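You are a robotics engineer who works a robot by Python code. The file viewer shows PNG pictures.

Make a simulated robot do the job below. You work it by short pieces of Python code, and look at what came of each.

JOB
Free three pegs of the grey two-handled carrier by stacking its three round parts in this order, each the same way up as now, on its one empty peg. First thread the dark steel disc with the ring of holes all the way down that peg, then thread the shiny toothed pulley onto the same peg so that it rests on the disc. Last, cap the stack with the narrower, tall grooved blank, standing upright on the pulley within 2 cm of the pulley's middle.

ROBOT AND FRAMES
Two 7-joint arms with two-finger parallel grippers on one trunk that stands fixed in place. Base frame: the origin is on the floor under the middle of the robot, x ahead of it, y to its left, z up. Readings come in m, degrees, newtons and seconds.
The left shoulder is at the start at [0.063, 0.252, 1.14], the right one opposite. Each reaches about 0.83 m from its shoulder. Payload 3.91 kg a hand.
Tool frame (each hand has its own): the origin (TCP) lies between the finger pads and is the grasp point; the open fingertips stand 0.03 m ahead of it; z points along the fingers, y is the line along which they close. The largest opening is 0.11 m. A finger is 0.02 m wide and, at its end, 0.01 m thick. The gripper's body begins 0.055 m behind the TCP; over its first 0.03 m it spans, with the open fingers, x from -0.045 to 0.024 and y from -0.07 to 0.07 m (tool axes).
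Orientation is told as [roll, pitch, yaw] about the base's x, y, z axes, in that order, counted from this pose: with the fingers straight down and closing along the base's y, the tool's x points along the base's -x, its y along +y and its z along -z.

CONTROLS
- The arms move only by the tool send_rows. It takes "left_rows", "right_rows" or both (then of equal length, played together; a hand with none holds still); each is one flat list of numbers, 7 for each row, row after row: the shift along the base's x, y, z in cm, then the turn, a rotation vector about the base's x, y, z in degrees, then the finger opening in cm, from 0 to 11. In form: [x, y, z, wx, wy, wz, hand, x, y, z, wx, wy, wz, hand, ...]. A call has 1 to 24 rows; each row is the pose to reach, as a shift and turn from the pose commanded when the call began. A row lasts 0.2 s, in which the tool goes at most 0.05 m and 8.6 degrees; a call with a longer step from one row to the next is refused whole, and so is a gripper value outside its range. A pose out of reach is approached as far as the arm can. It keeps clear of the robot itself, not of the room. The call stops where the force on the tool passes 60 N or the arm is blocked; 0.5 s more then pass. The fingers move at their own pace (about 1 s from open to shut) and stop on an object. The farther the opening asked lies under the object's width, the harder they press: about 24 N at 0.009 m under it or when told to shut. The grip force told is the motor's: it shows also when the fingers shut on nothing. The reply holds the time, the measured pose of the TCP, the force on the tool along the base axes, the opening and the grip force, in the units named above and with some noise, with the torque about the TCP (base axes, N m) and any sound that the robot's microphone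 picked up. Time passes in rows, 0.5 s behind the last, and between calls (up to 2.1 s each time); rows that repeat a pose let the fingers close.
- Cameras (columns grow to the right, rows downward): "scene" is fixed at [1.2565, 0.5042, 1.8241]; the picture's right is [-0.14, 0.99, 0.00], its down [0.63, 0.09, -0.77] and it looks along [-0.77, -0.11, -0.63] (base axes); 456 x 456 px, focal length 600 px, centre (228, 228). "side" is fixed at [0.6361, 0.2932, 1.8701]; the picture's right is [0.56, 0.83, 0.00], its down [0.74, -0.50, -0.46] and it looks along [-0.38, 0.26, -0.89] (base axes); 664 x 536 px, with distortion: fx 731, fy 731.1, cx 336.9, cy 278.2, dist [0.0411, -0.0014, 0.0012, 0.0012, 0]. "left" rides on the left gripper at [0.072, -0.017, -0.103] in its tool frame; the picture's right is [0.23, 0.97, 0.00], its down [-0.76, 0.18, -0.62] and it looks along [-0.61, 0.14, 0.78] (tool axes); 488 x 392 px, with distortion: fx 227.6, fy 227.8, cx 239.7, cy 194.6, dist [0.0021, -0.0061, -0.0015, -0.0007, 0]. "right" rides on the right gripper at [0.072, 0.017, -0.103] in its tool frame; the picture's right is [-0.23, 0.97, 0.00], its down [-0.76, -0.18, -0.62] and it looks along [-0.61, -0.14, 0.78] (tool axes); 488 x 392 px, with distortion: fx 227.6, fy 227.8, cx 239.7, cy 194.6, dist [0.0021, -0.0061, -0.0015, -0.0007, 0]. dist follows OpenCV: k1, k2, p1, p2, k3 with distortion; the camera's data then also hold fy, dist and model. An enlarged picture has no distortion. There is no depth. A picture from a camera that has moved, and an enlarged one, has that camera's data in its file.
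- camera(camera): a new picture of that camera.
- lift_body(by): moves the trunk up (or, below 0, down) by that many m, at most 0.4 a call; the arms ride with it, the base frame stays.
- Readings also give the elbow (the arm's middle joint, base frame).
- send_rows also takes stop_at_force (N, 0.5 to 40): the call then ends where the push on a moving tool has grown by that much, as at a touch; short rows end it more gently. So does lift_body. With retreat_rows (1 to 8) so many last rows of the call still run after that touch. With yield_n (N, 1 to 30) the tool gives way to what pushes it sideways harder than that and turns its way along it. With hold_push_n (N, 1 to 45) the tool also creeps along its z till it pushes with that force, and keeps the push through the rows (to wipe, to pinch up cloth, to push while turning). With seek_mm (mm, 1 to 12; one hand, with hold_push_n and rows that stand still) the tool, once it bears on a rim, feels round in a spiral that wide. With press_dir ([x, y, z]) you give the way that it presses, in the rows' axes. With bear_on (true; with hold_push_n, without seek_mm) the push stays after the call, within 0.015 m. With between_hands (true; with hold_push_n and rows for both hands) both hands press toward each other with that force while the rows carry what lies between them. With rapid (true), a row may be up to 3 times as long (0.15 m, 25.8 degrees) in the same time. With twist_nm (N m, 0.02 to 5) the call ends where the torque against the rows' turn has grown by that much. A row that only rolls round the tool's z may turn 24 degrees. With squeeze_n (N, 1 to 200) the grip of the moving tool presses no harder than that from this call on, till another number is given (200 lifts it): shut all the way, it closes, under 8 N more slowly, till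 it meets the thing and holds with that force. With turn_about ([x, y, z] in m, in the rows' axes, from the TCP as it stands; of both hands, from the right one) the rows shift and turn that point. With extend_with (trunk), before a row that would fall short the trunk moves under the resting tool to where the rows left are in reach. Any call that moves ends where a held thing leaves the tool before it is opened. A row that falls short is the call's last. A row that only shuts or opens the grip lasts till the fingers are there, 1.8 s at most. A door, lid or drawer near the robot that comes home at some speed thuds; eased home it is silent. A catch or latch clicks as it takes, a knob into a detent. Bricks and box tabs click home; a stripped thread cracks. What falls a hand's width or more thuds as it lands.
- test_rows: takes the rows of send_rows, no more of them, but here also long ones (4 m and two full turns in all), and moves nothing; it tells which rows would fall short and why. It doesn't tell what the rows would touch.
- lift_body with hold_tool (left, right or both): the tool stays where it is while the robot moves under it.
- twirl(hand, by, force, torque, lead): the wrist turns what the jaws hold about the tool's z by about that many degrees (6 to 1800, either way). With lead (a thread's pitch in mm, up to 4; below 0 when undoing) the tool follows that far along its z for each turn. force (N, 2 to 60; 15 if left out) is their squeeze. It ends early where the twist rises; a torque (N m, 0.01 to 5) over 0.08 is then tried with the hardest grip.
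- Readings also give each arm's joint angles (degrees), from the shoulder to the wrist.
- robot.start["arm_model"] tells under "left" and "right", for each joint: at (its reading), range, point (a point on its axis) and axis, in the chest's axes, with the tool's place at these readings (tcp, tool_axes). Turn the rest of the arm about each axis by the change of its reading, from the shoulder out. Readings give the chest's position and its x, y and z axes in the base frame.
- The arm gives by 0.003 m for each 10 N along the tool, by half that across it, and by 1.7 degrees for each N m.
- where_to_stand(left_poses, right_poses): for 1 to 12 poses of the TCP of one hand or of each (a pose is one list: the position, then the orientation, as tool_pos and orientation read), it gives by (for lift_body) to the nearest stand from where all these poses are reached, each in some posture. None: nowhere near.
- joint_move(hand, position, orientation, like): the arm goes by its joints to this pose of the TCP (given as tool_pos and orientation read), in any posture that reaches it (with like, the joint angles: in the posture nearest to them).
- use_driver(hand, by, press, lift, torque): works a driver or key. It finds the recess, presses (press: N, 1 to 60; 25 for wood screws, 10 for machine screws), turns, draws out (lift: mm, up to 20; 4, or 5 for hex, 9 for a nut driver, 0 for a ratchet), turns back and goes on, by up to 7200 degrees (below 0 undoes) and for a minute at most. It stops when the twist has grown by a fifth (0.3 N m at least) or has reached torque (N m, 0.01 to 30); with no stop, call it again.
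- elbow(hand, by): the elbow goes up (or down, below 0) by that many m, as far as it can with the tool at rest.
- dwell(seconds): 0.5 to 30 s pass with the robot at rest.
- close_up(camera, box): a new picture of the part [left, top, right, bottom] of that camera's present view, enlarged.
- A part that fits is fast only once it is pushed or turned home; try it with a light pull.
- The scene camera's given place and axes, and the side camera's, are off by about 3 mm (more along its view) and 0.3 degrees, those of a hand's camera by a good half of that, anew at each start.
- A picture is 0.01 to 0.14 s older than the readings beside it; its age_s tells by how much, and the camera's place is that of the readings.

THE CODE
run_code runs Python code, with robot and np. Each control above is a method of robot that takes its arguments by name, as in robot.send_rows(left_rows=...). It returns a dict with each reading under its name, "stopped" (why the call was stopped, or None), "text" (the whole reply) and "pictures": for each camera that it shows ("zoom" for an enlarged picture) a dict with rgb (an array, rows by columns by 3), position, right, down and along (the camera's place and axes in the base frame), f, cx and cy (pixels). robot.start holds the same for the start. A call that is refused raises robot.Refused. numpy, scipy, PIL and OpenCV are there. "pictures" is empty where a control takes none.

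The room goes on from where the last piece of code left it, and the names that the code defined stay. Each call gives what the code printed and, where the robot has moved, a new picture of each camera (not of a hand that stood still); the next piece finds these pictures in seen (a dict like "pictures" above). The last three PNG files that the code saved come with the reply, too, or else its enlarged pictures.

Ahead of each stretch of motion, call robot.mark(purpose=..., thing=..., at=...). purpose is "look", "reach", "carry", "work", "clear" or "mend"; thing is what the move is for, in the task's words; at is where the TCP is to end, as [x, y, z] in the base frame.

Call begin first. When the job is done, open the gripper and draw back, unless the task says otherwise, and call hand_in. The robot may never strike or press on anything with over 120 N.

Request:
begin()

```text
The code runs in /workdir/runs/start0.
t: 0.0
left_tool_pos: [0.328, 0.4828, 1.2166]
left_orientation: [0.0, 0.0, 0.1]
left_force: [-0.9, 0.2, -0.2]
left_wrist_torque: [0.02, -0.01, 0.03]
left_opening: 0.1101
left_gripper_force: 0.1
left_joint angles: [44.2, 120.1, 5.8, 104.0, 125.3, -105.0, 15.5]
left_elbow: [0.0398, 0.5395, 1.3121]
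right_tool_pos: [0.4294, 0.0478, 1.1634]
right_orientation: [0.0, 0.0, 0.1]
right_force: [-0.1, 0.0, 0.0]
right_wrist_torque: [0.01, -0.01, -0.01]
right_opening: 0.1101
right_gripper_force: 0.1
right_joint angles: [136.4, 3.2, -76.6, 83.0, -71.3, 106.0, -95.1]
right_elbow: [0.3763, -0.2413, 1.2586]
trunk travel left (down, up): [-0.403, 0.111]
chest position: [0.0454, -0.0002, 1.1495]
chest axes: [[0.8949, -0.0004, -0.4463], [0.0004, 1.0, 0.0], [0.4463, -0.0002, 0.8949]]
at 0 s; pictures: scene, right, left, side
```

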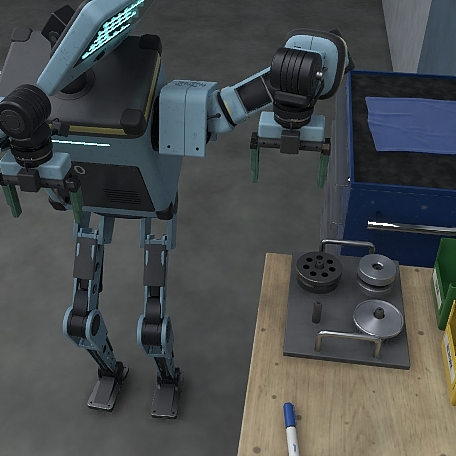

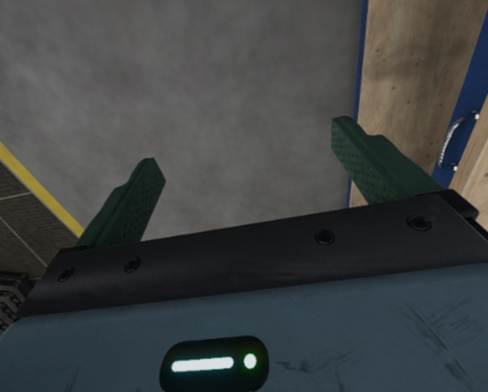

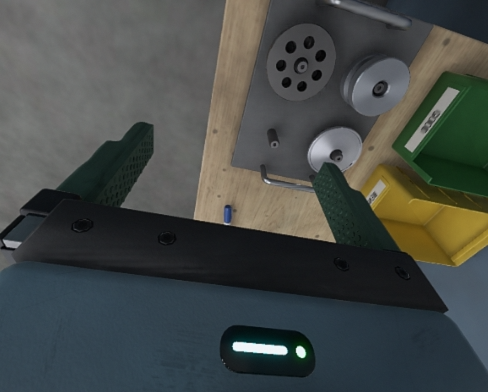

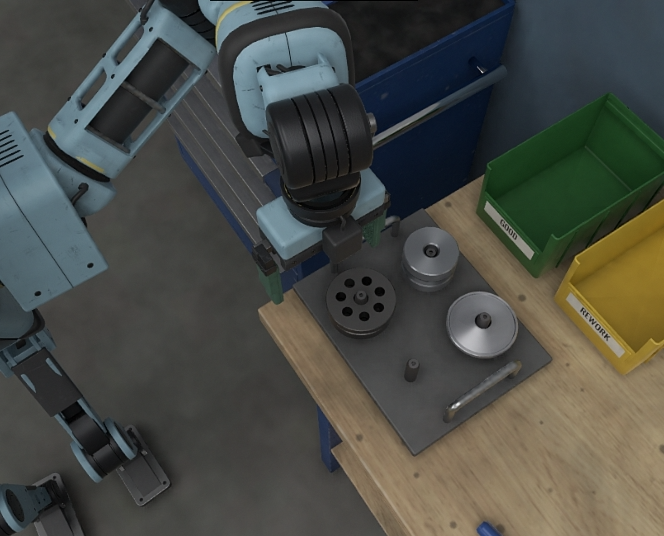

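```python
import numpy as np, cv2
from PIL import Image
S=robot.start
print(S.keys())
for k,v in S['pictures'].items():
    print(k,{a:(b if a!='rgb' else b.shape) for a,b in v.items()})
print(S['arm_model'])
z1=robot.close_up(camera='side',box=[300,200,560,460])
z2=robot.close_up(camera='scene',box=[275,225,425,375])
z3=robot.close_up(camera='left',box=[230,0,430,200])
for z in (z1,z2,z3):
    print({a:(b if a!='rgb' else b.shape) for a,b in z['pictures']['zoom'].items()})
```

```text
dict_keys(['stopped', 'text', 't', 'left_tool_pos', 'left_orientation', 'left_force', 'left_wrist_torque', 'left_opening', 'left_gripper_force', 'left_joint angles', 'left_elbow', 'right_tool_pos', 'right_orientation', 'right_force', 'right_wrist_torque', 'right_opening', 'right_gripper_force', 'right_joint angles', 'right_elbow', 'trunk travel left (down, up)', 'chest position', 'chest axes', 'pictures', 'arm_model'])
scene {'position': array([1.2565, 0.5042, 1.8241]), 'right': array([-0.1418,  0.9899,  0.    ]), 'down': array([ 0.6274,  0.0899, -0.7735]), 'along': array([-0.7657, -0.1097, -0.6338]), 'f': 600.4, 'cx': 228.0, 'cy': 228.0, 'age_s': 0.073, 'rgb': (456, 456, 3)}
right {'position': array([0.3572, 0.065 , 1.2679]), 'right': array([0.2278, 0.9738, 0.    ]), 'down': array([ 0.7609, -0.178 ,  0.624 ]), 'along': array([ 0.6076, -0.142 , -0.7814]), 'f': 227.6, 'cx': 239.7, 'cy': 194.6, 'fy': 227.8, 'dist': array([ 0.0021, -0.0061, -0.0015, -0.0007,  0.    ]), 'model': 'radial', 'age_s': 0.033, 'rgb': (392, 488, 3)}
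left {'position': array([0.2558, 0.466 , 1.3212]), 'right': array([-2.276e-01,  9.738e-01, -9.000e-04]), 'down': array([0.7609, 0.1784, 0.6239]), 'along': array([ 0.6077,  0.1413, -0.7815]), 'f': 227.6, 'cx': 239.7, 'cy': 194.6, 'fy': 227.8, 'dist': array([ 0.0021, -0.0061, -0.0015, -0.0007,  0.    ]), 'model': 'radial', 'age_s': 0.02, 'rgb': (392, 488, 3)}
side {'position': array([0.6361, 0.2932, 1.8701]), 'right': array([0.5591, 0.8291, 0.    ]), 'down': array([ 0.7376, -0.4975, -0.4566]), 'along': array([-0.3785,  0.2553, -0.8897]), 'f': 731.0, 'cx': 336.9, 'cy': 278.2, 'fy': 731.1, 'dist': array([ 0.0411, -0.0014,  0.0012,  0.0012,  0.    ]), 'model': 'radial', 'age_s': 0.124, 'rgb': (536, 664, 3)}
{'left': {'at': [44.2, 120.14, 5.84, 103.99, 125.26, -105.0, 15.52], 'range': [[-66.0, 170.0], [-23.0, 147.0], [-147.0, 147.0], [2.0, 144.0], [-164.0, 164.0], [-115.0, 115.0], [-172.0, 172.0]], 'point': [[0.02, 0.182, 0.0], [0.02, 0.252, 0.0], [-0.015, 0.3383, 0.0359], [-0.0769, 0.5383, 0.1425], [-0.0119, 0.5376, 0.2221], [0.1379, 0.4836, 0.3573], [0.1625, 0.4836, 0.3081]], 'axis': [[0.0, -1.0, 0.0], [0.7169, 0.0, 0.6971], [0.3501, -0.8648, -0.36], [0.6727, 0.4996, -0.5458], [-0.7172, 0.2586, -0.6472], [-0.2395, -0.9635, -0.1195], [-0.4465, 0.0, 0.8948]], 'slides': [False, False, False, False, False, False, False], 'tcp': [0.2227, 0.4836, 0.1873], 'tool_axes': [[-0.8948, 0.0002, -0.4465], [0.0002, 1.0, 0.0001], [0.4465, 0.0, -0.8948]]}, 'right': {'at': [136.41, 3.16, -76.64, 83.03, -71.3, 105.96, -95.12], 'range': [[-66.0, 170.0], [-23.0, 147.0], [-147.0, 147.0], [2.0, 144.0], [-164.0, 164.0], [-115.0, 115.0], [-172.0, 172.0]], 'point': [[0.02, -0.182, 0.0], [0.02, -0.252, 0.0], [0.0887, -0.2575, 0.0722], [0.2452, -0.2412, 0.2466], [0.2617, -0.1523, 0.2954], [0.2521, 0.0478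, 0.3548], [0.2767, 0.0478, 0.3056]], 'axis': [[0.0, -1.0, 0.0], [0.7243, 0.0, -0.6895], [0.6884, -0.0552, 0.7232], [-0.7135, -0.2306, 0.6616], [-0.0458, 0.9576, 0.2845], [-0.891, 0.0896, -0.4451], [0.4469, 0.0, -0.8946]], 'slides': [False, False, False, False, False, False, False], 'tcp': [0.337, 0.0478, 0.1849], 'tool_axes': [[-0.8946, 0.0004, -0.4469], [0.0003, 1.0, 0.0001], [0.4469, 0.0, -0.8946]]}}
{'position': array([0.6361, 0.2932, 1.8701]), 'right': array([0.5591, 0.8291, 0.    ]), 'down': array([ 0.7376, -0.4975, -0.4566]), 'along': array([-0.3785,  0.2553, -0.8897]), 'f': 1511.7, 'cx': 140.5, 'cy': 161.5, 'age_s': 0.124, 'rgb': (536, 664, 3)}
{'position': array([1.2565, 0.5042, 1.8241]), 'right': array([-0.1418,  0.9899,  0.    ]), 'down': array([ 0.6274,  0.0899, -0.7735]), 'along': array([-0.7657, -0.1097, -0.6338]), 'f': 1825.1, 'cx': -142.9, 'cy': 9.1, 'age_s': 0.073, 'rgb': (456, 456, 3)}
{'position': array([0.2558, 0.466 , 1.3212]), 'right': array([-2.276e-01,  9.738e-01, -9.000e-04]), 'down': array([0.7609, 0.1784, 0.6239]), 'along': array([ 0.6077,  0.1413, -0.7815]), 'f': 443.0, 'cx': 66.4, 'cy': 380.6, 'age_s': 0.02, 'rgb': (392, 488, 3)}
at 0 s; pictures: 002_zoom.png, 003_zoom.png, 004_zoom.png
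```

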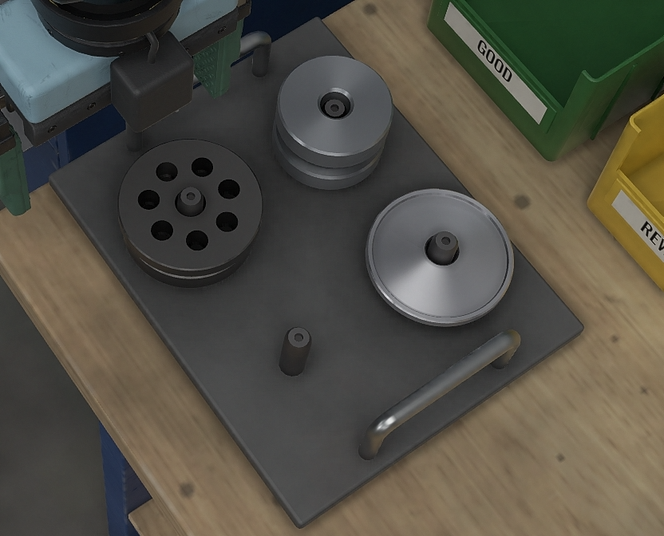

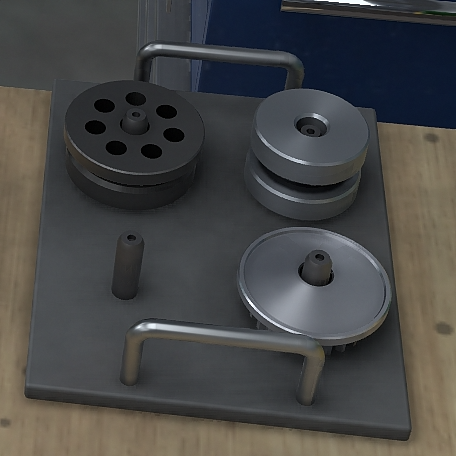

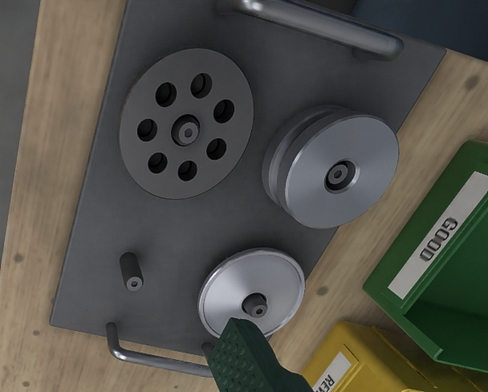

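```python
Z={}
def zoom(cam,box,name):
    z=robot.close_up(camera=cam,box=box)['pictures']['zoom']
    Z[name]=z
    return z
def save(names,fn,scale=2):
    ims=[cv2.resize(Z[n]['rgb'],None,fx=scale,fy=scale,interpolation=cv2.INTER_CUBIC) for n in names]
    Image.fromarray(np.hstack(ims)).save(fn)
zoom('scene',[285,245,361,321],'sc_disc')
zoom('scene',[340,240,416,316],'sc_blank')
zoom('scene',[340,280,416,356],'sc_pul')
zoom('scene',[280,285,356,361],'sc_peg')
save(['sc_disc','sc_blank'],'a.png')
save(['sc_peg','sc_pul'],'b.png')
```

```text
at 0 s; pictures: a.png, b.png
```

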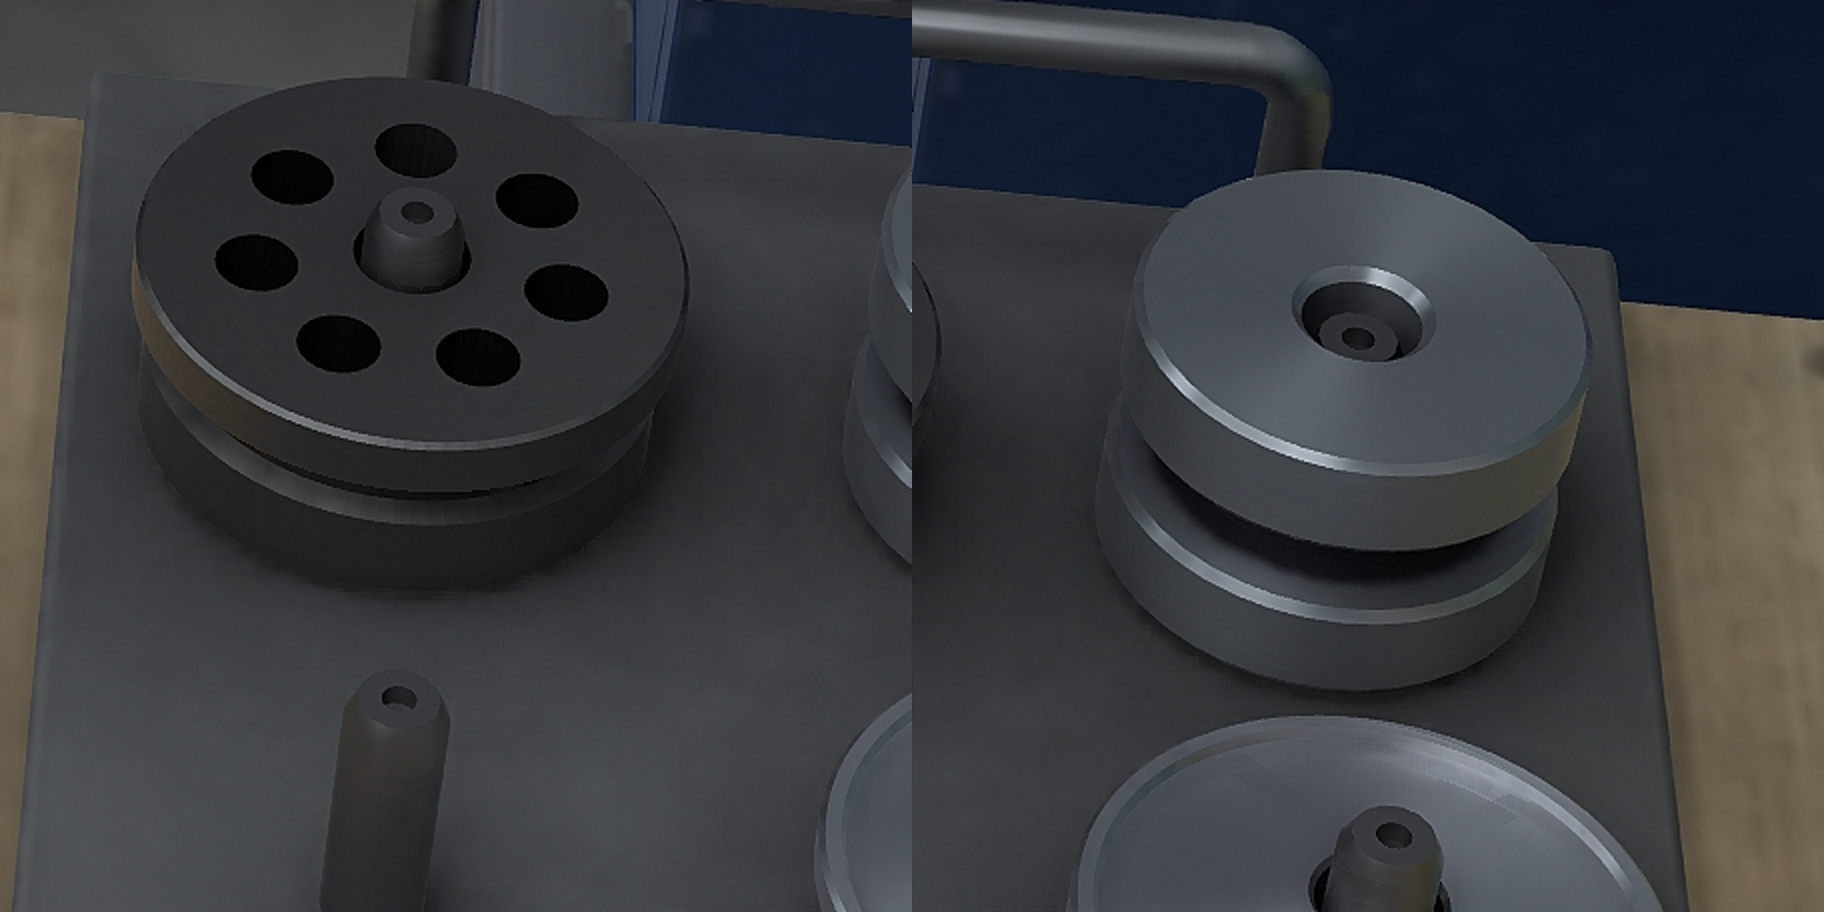

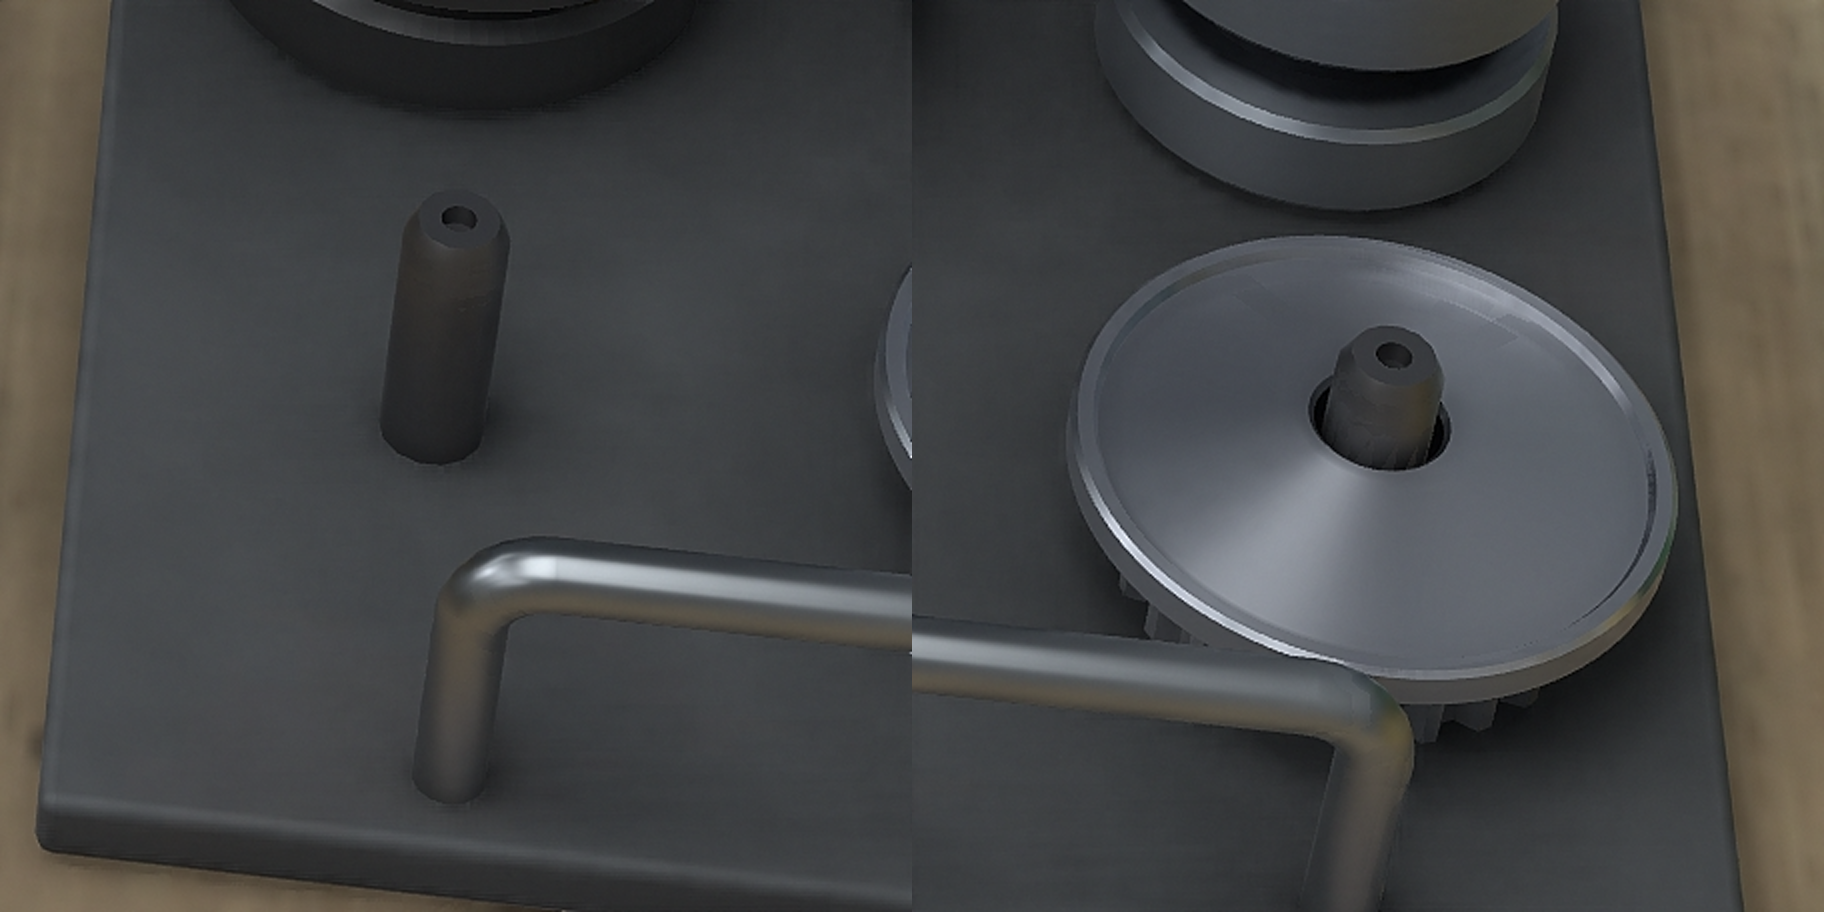

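```python
zoom('side',[306,258,417,348],'si_disc')
zoom('side',[375,213,486,303],'si_blank')
zoom('side',[427,280,538,370],'si_pul')
zoom('side',[370,335,481,425],'si_peg')
save(['si_disc','si_blank'],'a.png',1.5)
save(['si_peg','si_pul'],'b.png',1.5)
zoom('left',[250,15,362,105],'l_disc')
zoom('left',[320,42,432,132],'l_blank')
zoom('left',[255,105,367,195],'l_peg')
ims=[cv2.resize(Z[n]['rgb'],None,fx=2,fy=2,interpolation=cv2.INTER_CUBIC) for n in ['l_disc','l_blank','l_peg']]
Image.fromarray(np.vstack([np.hstack(ims[:2]),np.hstack([ims[2],ims[2]*0])])).save('c.png')
```

```text
at 0 s; pictures: a.png, b.png, c.png
```

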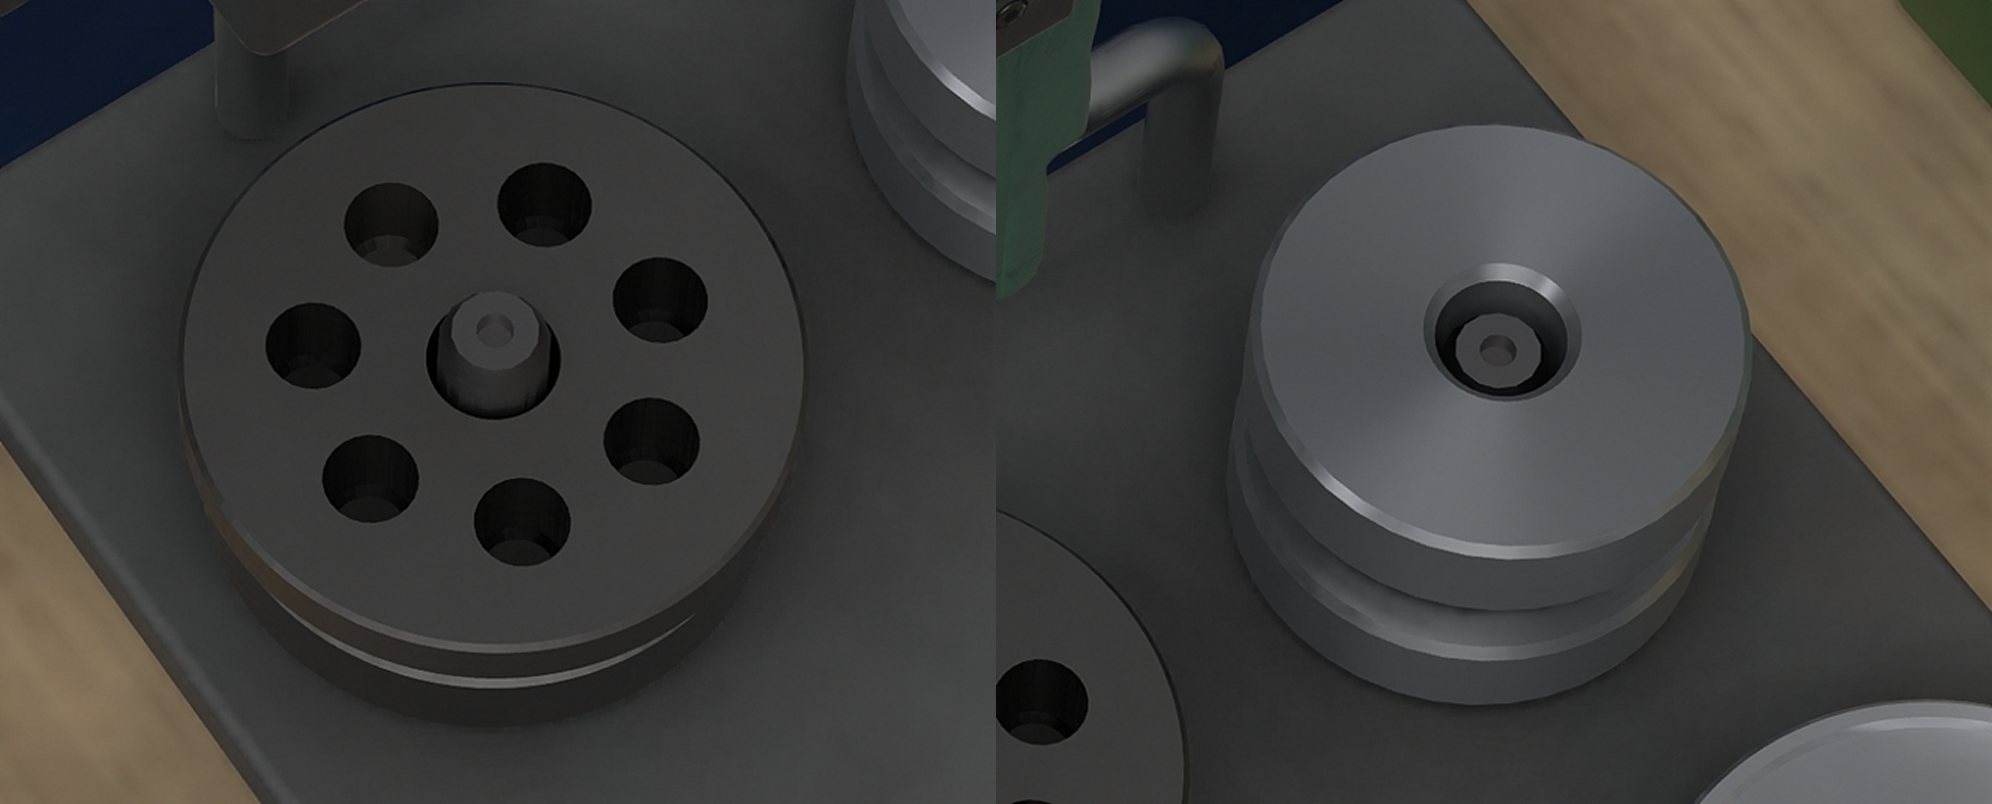

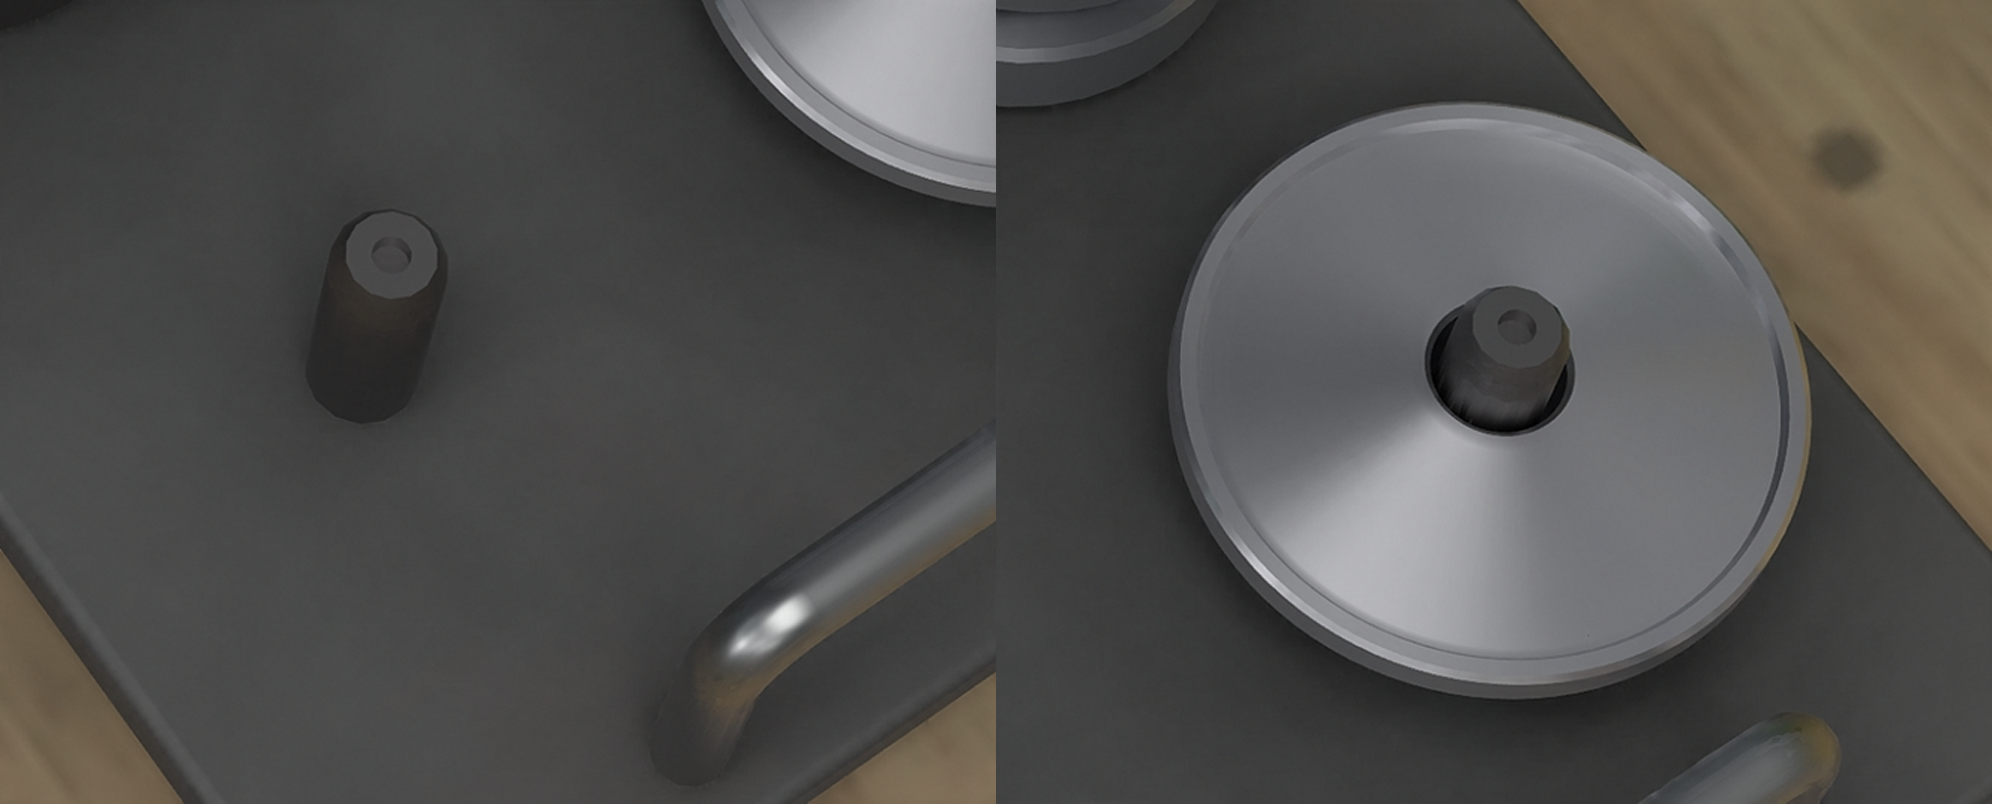

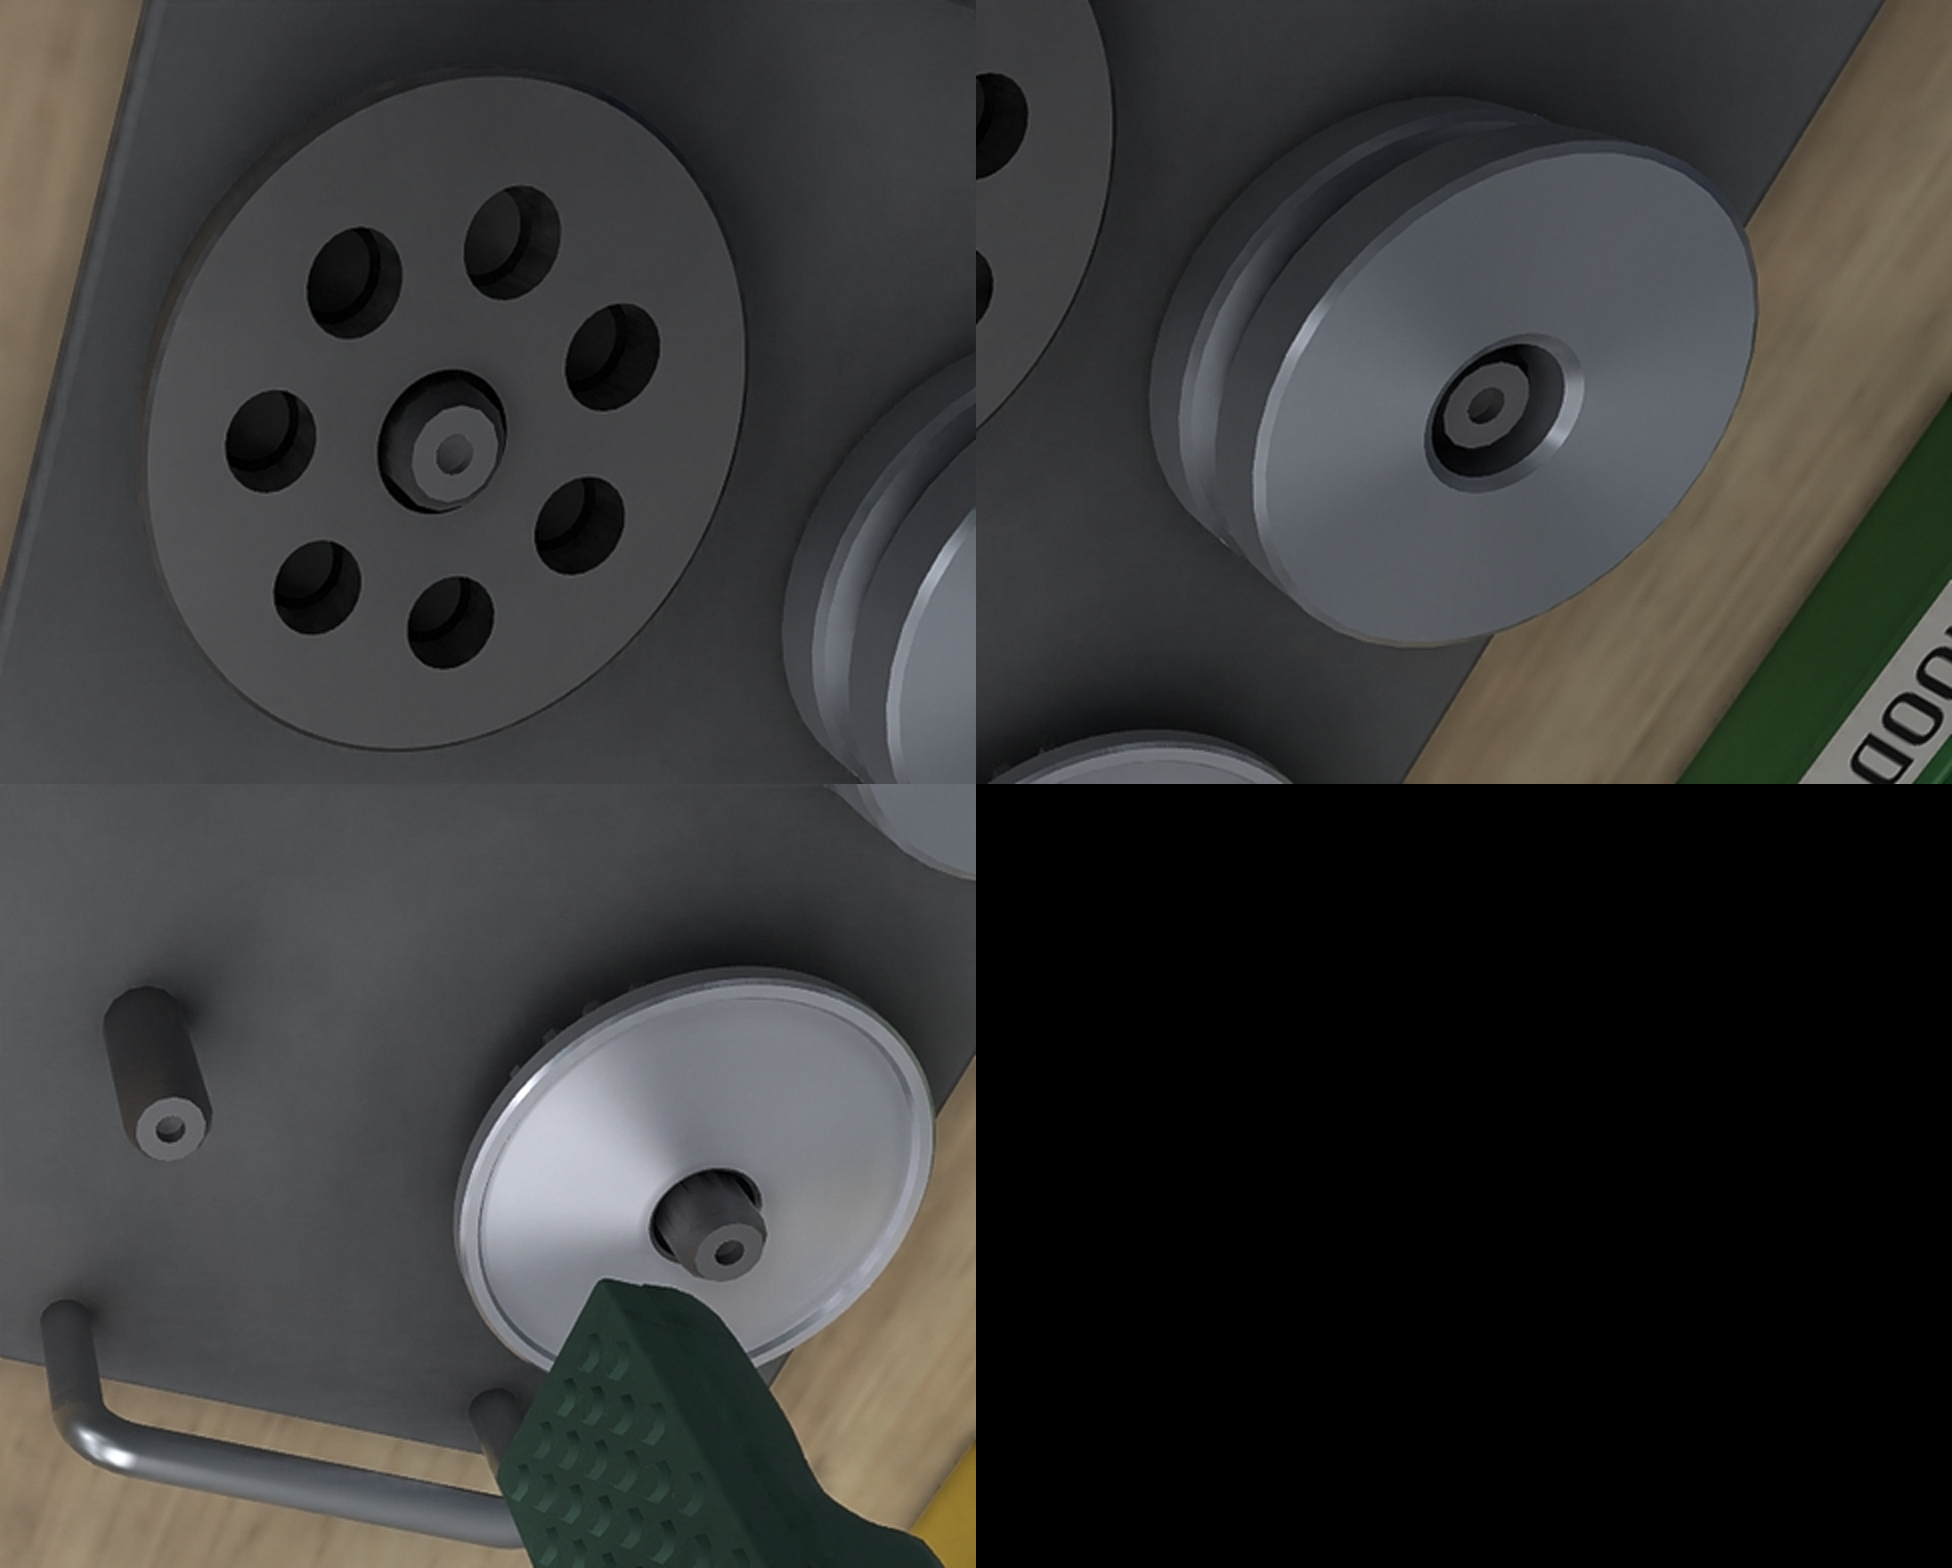

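```python
def ray(c,u,v):
    d=c['along']+c['right']*(u-c['cx'])/c['f']+c['down']*(v-c['cy'])/c.get('fy',c['f'])
    return np.array(c['position']),d/np.linalg.norm(d)
def proj(c,P):
    P=np.asarray(P)-c['position']
    z=P@c['along']
    return np.stack([c['cx']+c['f']*(P@c['right'])/z,c['cy']+c.get('fy',c['f'])*(P@c['down'])/z],-1)
def tri(rs):
    A=np.zeros((3,3));b=np.zeros(3)
    for o,d in rs:
        M=np.eye(3)-np.outer(d,d);A+=M;b+=M@o
    P=np.linalg.solve(A,b)
    return P,[np.linalg.norm(np.cross(P-o,d))*1000 for o,d in rs]
obs={
'pegD':[('sc_disc',417.5/2,212/2),('si_disc',495/1.5,330/1.5),('l_disc',454.5/2,454.5/2)],
'pegB':[('sc_blank',(1357.5-912)/2,338/2),('si_blank',(1498-996)/1.5,350/1.5),('l_blank',(1486-976)/2,405/2)],
'pegP':[('sc_pul',(1393.5-912)/2,355/2),('si_pul',(1517.5-996)/1.5,326.5/1.5),('l_peg',729.5/2,(1252-784)/2)],
'pegE':[('sc_peg',459/2,218.5/2),('si_peg',391.5/1.5,255/1.5),('l_peg',170.5/2,(1129-784)/2)],
'h1':[('sc_disc',416/2,150/2),('si_disc',391.5/1.5,224.5/1.5),('l_disc',512/2,242/2)],
'h2':[('sc_disc',537/2,200.5/2),('si_disc',544.5/1.5,204.5/1.5),('l_disc',612.5/2,357/2)],
'h3':[('sc_disc',566/2,292.5/2),('si_disc',660/1.5,299.5/1.5),('l_disc',579.5/2,525.5/2)],
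'h4':[('sc_disc',478/2,357/2),('si_disc',651.5/1.5,441/1.5),('l_disc',451/2,622/2)],
'h5':[('sc_disc',338.5/2,343.5/2),('si_disc',522/1.5,521.5/1.5),('l_disc',317.5/2,587/2)],
'h6':[('sc_disc',256.5/2,262.5/2),('si_disc',370.5/1.5,478.5/1.5),('l_disc',270.5/2,441/2)],
'h7':[('sc_disc',292.5/2,177/2),('si_disc',313.5/1.5,345.5/1.5),('l_disc',354.5/2,282/2)],
'boreB':[('sc_blank',(1364-912)/2,313.5/2),('si_blank',(1502.5-996)/1.5,332/1.5),('l_blank',(1504.5-976)/2,413/2)],
'boreP':[('sc_pul',(1380-912)/2,420/2),('si_pul',(1500-996)/1.5,368/1.5),('l_peg',706/2,(1216-784)/2)],
}
np.set_printoptions(precision=4,suppress=True,linewidth=150)
for k,o in obs.items():
    rs=[ray(Z[n],u,v) for n,u,v in o]
    P,e=tri(rs)
    print(k,P,np.round(e,1),'| sc+si',tri(rs[:2])[0],'sc+l',tri([rs[0],rs[2]])[0],'si+l',tri(rs[1:])[0])
```

```text
pegD [0.2926 0.5659 0.9572] [3.3 4.6 1.9] | sc+si [0.2869 0.5674 0.9503] sc+l [0.2947 0.5651 0.9558] si+l [0.2931 0.5634 0.9701]
pegB [0.2927 0.6868 0.9579] [4.  4.5 1.8] | sc+si [0.2874 0.6886 0.9513] sc+l [0.2949 0.686  0.957 ] si+l [0.2929 0.6836 0.9677]
pegP [0.414  0.6861 0.9597] [3.8 4.4 1.7] | sc+si [0.4095 0.6882 0.9529] sc+l [0.4164 0.6855 0.9587] si+l [0.4124 0.6838 0.9674]
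pegE [0.414  0.5654 0.9594] [3.3 4.4 1.8] | sc+si [0.4092 0.567  0.952 ] sc+l [0.4166 0.5647 0.958 ] si+l [0.4122 0.5638 0.9683]
h1 [0.2639 0.5661 0.9461] [3.2 4.5 1.8] | sc+si [0.2584 0.5675 0.9398] sc+l [0.2659 0.5652 0.9448] si+l [0.2654 0.5634 0.9603]
h2 [0.2747 0.5882 0.9466] [3.4 4.5 1.8] | sc+si [0.2693 0.5896 0.9401] sc+l [0.2768 0.5873 0.9453] si+l [0.2758 0.5852 0.9598]
h3 [0.2988 0.5935 0.9472] [3.4 4.6 1.8] | sc+si [0.2934 0.595  0.9404] sc+l [0.301  0.5927 0.9459] si+l [0.2992 0.5907 0.9594]
h4 [0.3181 0.5781 0.9475] [3.3 4.5 1.8] | sc+si [0.3127 0.5796 0.9406] sc+l [0.3203 0.5773 0.9461] si+l [0.318  0.5758 0.9591]
h5 [0.3181 0.5536 0.9474] [3.2 4.6 1.8] | sc+si [0.3126 0.555  0.9404] sc+l [0.3202 0.5528 0.9459] si+l [0.318  0.5516 0.9595]
h6 [0.2988 0.5384 0.947 ] [3.1 4.6 1.9] | sc+si [0.2932 0.5398 0.94  ] sc+l [0.3009 0.5375 0.9454] si+l [0.2992 0.5364 0.96  ]
h7 [0.2746 0.544  0.9463] [3.1 4.5 1.8] | sc+si [0.2691 0.5453 0.9398] sc+l [0.2765 0.543  0.9448] si+l [0.2758 0.5417 0.9602]
boreB [0.2925 0.687  0.9636] [4.  4.3 1.7] | sc+si [0.2874 0.6887 0.9571] sc+l [0.2947 0.6862 0.9627] si+l [0.2927 0.6839 0.9731]
boreP [0.414  0.6864 0.9442] [3.8 4.3 1.7] | sc+si [0.4096 0.6884 0.9372] sc+l [0.4164 0.6857 0.9432] si+l [0.4124 0.6839 0.9522]
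at 0 s; pictures: none, as the robot has not moved
```

```python
from scipy.optimize import least_squares
from scipy.spatial.transform import Rotation as Rot
def camof(n): return 'scene' if n.startswith('sc') else 'side' if n.startswith('si') else 'left'
def corr(c,p,hand=False):
    # correction in the camera's own axes
    A=np.stack([c['right'],c['down'],c['along']],1)
    U,_,Vt=np.linalg.svd(A);A=U@Vt
    A2=A@Rot.from_rotvec(p[3:6]).as_matrix()
    d=dict(c);d['position']=c['position']+A@p[:3]
    d['right'],d['down'],d['along']=A2.T
    return d
cams=['scene','side','left']
def BA(obs,groups,verbose=True):
    keys=list(obs)
    P0=np.array([tri([ray(Z[n],u,v) for n,u,v in obs[k]])[0] for k in keys])
    views=sorted({n.split('_')[0] for o in obs.values() for n,_,_ in o if camof(n)=='left'})
    nv=len(views)
    def cc(x,n):
        i=cams.index(camof(n));p=x[6*i:6*i+6].copy()
        if i==2 and n.split('_')[0] in views:
            j=views.index(n.split('_')[0]);p=p+x[18+6*j:24+6*j]
        return corr(Z[n],p)
    def res(x):
        P=x[18+6*nv:].reshape(-1,3);r=[]
        C={n:cc(x,n) for n in {n for o in obs.values() for n,_,_ in o}}
        for k,p in zip(keys,P):
            for n,u,v in obs[k]:
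                r+=list((proj(C[n],p)-[u,v])/0.7)
        for i in range(3):
            s=1 if i<2 else 0.55
            r+=list(x[6*i:6*i+3]/(np.array([.002,.002,.004])*s))+list(x[6*i+3:6*i+6]/(np.radians(.22)*s))
        for j in range(nv):
            r+=list(x[18+6*j:21+6*j]/.0002)+list(x[21+6*j:24+6*j]/np.radians(.04))
        for g in groups:
            z=np.array([P[keys.index(k),2] for k in g]);r+=list((z-z.mean())/.0001)
        return np.array(r)
    s=least_squares(res,np.r_[np.zeros(18+6*nv),P0.ravel()],x_scale=1e-3)
    cov=np.linalg.inv(s.jac.T@s.jac);sd=np.sqrt(np.diag(cov))[18+6*nv:].reshape(-1,3)
    P=dict(zip(keys,s.x[18+6*nv:].reshape(-1,3)))
    if verbose:
        print('cost',s.cost,len(s.fun)-len(s.x))
        for i,c in enumerate(cams+views):print(c,s.x[6*i:6*i+3]*1000,np.degrees(s.x[6*i+3:6*i+6]))
        for k,d in zip(keys,sd):print(k,P[k],np.round(d*1000,1))
    return P,(lambda n:cc(s.x,n))
groups=[['pegD','pegB','pegP','pegE'],['h%d'%i for i in range(1,8)]]
P,CC=BA(obs,groups)
def onz(n,u,v,z):
    o,d=ray(CC(n),u,v);return o+d*(z-o[2])/d[2]
def T(*o):return tri([ray(CC(n),u,v) for n,u,v in o])
zD=P['h1'][2];cD=np.mean([P['h%d'%i] for i in range(1,8)],0);print('disc',cD)
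print('disc R',[np.linalg.norm(onz('si_disc',u/1.5,v/1.5,zD-.001)[:2]-cD[:2]) for u,v in [(178,360),(808,370)]])
print('disc bore',[np.linalg.norm(onz('si_disc',u/1.5,v/1.5,zD)[:2]-cD[:2]) for u,v in [(426,358),(561,358),(494,419)]])
c=P['boreB'];print('blank R',[np.linalg.norm(onz('si_blank',(u-996)/1.5,v/1.5,c[2]-.001)[:2]-c[:2]) for u,v in [(1251,330),(1752,345)]])
c=P['boreP'];print('pul R',[np.linalg.norm(onz('si_pul',(u-996)/1.5,v/1.5,c[2]-.004)[:2]-c[:2]) for u,v in [(1169,375),(1811,410),(1425,362),(1575,375)]])
c=P['pegE'];print('peg R',[np.linalg.norm(onz('si_peg',(u)/1.5,v/1.5,c[2]-.004)[:2]-c[:2]) for u,v in [(330,262),(448,268)]])
```

```text
cost 2.7831176177789594 50
scene [ 0.1234 -0.9482 -1.0506] [ 0.2924  0.0067 -0.044 ]
side [0.0909 0.6143 0.7274] [-0.148  -0.0414  0.0176]
left [ 0.0365 -0.0855  0.4354] [ 0.0232 -0.0046  0.0135]
l [ 0.0012 -0.0028  0.0036] [ 0.0025 -0.0005  0.0015]
pegD [0.2936 0.5637 0.9647] [1.5 1.3 2.1]
pegB [0.2936 0.6835 0.9647] [1.6 1.5 2.1]
pegP [0.4135 0.6836 0.9647] [1.5 1.5 2.1]
pegE [0.4134 0.5636 0.9647] [1.5 1.3 2.1]
h1 [0.2655 0.5637 0.9544] [1.6 1.3 2.2]
h2 [0.2761 0.5856 0.9544] [1.6 1.3 2.2]
h3 [0.2997 0.591  0.9544] [1.5 1.3 2.2]
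h4 [0.3187 0.5759 0.9544] [1.5 1.3 2.2]
h5 [0.3187 0.5516 0.9544] [1.5 1.3 2.2]
h6 [0.2997 0.5364 0.9544] [1.5 1.3 2.2]
h7 [0.276  0.5419 0.9544] [1.5 1.3 2.2]
boreB [0.2935 0.6837 0.9702] [1.6 1.5 2.1]
boreP [0.4135 0.6837 0.9494] [1.5 1.5 2.1]
disc [0.2935 0.5637 0.9544]
disc R [np.float64(0.04884705903868645), np.float64(0.048778083602832124)]
disc bore [np.float64(0.010420482987685638), np.float64(0.010487822708497619), np.float64(0.01037024189658853)]
blank R [np.float64(0.039479943991008626), np.float64(0.03930246419768314)]
pul R [np.float64(0.050161963376145216), np.float64(0.04816153866969133), np.float64(0.010960079639950453), np.float64(0.012257811865953117)]
peg R [np.float64(0.008675693471254116), np.float64(0.008646415446998476)]
at 0 s; pictures: none, as the robot has not moved
```

```python
from scipy.optimize import brentq,minimize_scalar
th=np.linspace(0,2*np.pi,721)
def circ(c,r,z):return np.stack([c[0]+r*np.cos(th),c[1]+r*np.sin(th),z+0*th],1)
def zfrom(n,c,r,v):return brentq(lambda z:proj(CC(n),circ(c,r,z))[:,1].max()-v,.8,1.1)
print('plate by peg',zfrom('sc_peg',P['pegE'],.0086,464/2),zfrom('si_peg',P['pegE'],.0086,424/1.5))
print('disc levels',[zfrom('sc_disc',cD,.0488,v/2) for v in (450,493,526,594)],[zfrom('si_disc',cD,.0488,v/1.5) for v in (653,678,688,727)])
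print('blank levels',[zfrom('sc_blank',P['boreB'],.0394,v/2) for v in (477,551,624,690)],[zfrom('si_blank',P['boreB'],.0394,v/1.5) for v in (559,611,661,705)])
print('pul levels',[zfrom('sc_pul',P['boreP'],.0492,v/2) for v in (681,703)],[zfrom('si_pul',P['boreP'],.0492,v/1.5) for v in (684,699)],[zfrom('sc_pul',P['boreP'],r,742/2) for r in (.038,.040,.042)])
Z['sc_all']=z2['pictures']['zoom'];Z['si_all']=z1['pictures']['zoom'];Z['l_all']=z3['pictures']['zoom']
print('front handle foot',T(('sc_peg',449/2,780/2),('si_peg',689/1.5,750/1.5),('l_peg',66/2,(1322-784)/2)))
print('front handle corner',T(('sc_peg',495/2,580/2),('si_peg',740/1.5,655/1.5),('l_peg',95/2,(1440-784)/2)))
print('front handle corner2',T(('sc_all',312,348),('si_all',508,343)))
print('rear handle corner',T(('sc_all',293,62),('si_all',260,42),('l_all',390,45)))
print('plate corners',T(('sc_all',25,388),('si_all',299,524),('l_all',50,324)),T(('sc_all',411,429),('si_all',583,326)),T(('sc_all',376,108),('si_all',317,17)))
def overlay(n,cs,scale=2):
    im=cv2.resize(Z[n]['rgb'],None,fx=scale,fy=scale,interpolation=cv2.INTER_CUBIC)
    im=(255*(im/255)**.65).astype(np.uint8)
    for c,r,z in cs:
        for p in proj(CC(n),circ(c,r,z))[::6]*scale: cv2.circle(im,(int(p[0]),int(p[1])),1,(255,60,0),-1)
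    return im
zoom('scene',[240,110,340,210],'sc_hand')
zoom('side',[240,180,400,310],'si_hand')
Image.fromarray(overlay('sc_hand',[])).save('a.png')
Image.fromarray(overlay('si_hand',[])).save('c.png')
Image.fromarray(np.hstack([overlay('sc_pul',[(P['boreP'],.0492,.9455),(P['boreP'],.0492,.9415)]),overlay('sc_disc',[(cD,.0488,.9535)])])).save('b.png')
```

```text
plate by peg 0.9145675252427048 0.9141959891953836
disc levels [0.95336913272969, 0.94298387865046, 0.9349395189149167, 0.9181562263106644] [0.9529272904803334, 0.9431148077221677, 0.9391412160705402, 0.9233718169071601]
blank levels [0.9687079511753188, 0.951062947962229, 0.933341136863711, 0.9170420342341551] [0.968640740192007, 0.9507625449198901, 0.9330334514678341, 0.9169752679902433]
pul levels [0.9420858758221429, 0.9367857980286373] [0.9431418867985196, 0.9368149569457924] [0.9140725715085362, 0.9164371080805144, 0.9188016446524926]
front handle foot (array([0.489 , 0.5688, 0.9144]), [np.float64(0.22376196884690427), np.float64(0.4216607503893527), np.float64(0.35796486086294454)])
front handle corner (array([0.489 , 0.5709, 0.9625]), [np.float64(0.5663558023456244), np.float64(1.5555828486394125), np.float64(1.0025014370471637)])
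front handle corner2 (array([0.4895, 0.6739, 0.9621]), [np.float64(1.6623607466750465), np.float64(1.662360746675062)])
rear handle corner (array([0.218 , 0.6742, 0.9599]), [np.float64(2.077877691119535), np.float64(2.179472207693907), np.float64(1.8197792968888697)])
plate corners (array([0.5018, 0.5046, 0.9115]), [np.float64(0.8601775399927294), np.float64(0.8762154340844127), np.float64(0.7246573539026427)]) (array([0.5009, 0.7429, 0.9118]), [np.float64(0.016411554812951482), np.float64(0.016411554813124257)]) (array([0.2049, 0.7427, 0.9138]), [np.float64(0.9704623979780808), np.float64(0.9704623979778593)])
at 0 s; pictures: a.png, c.png, b.png
```

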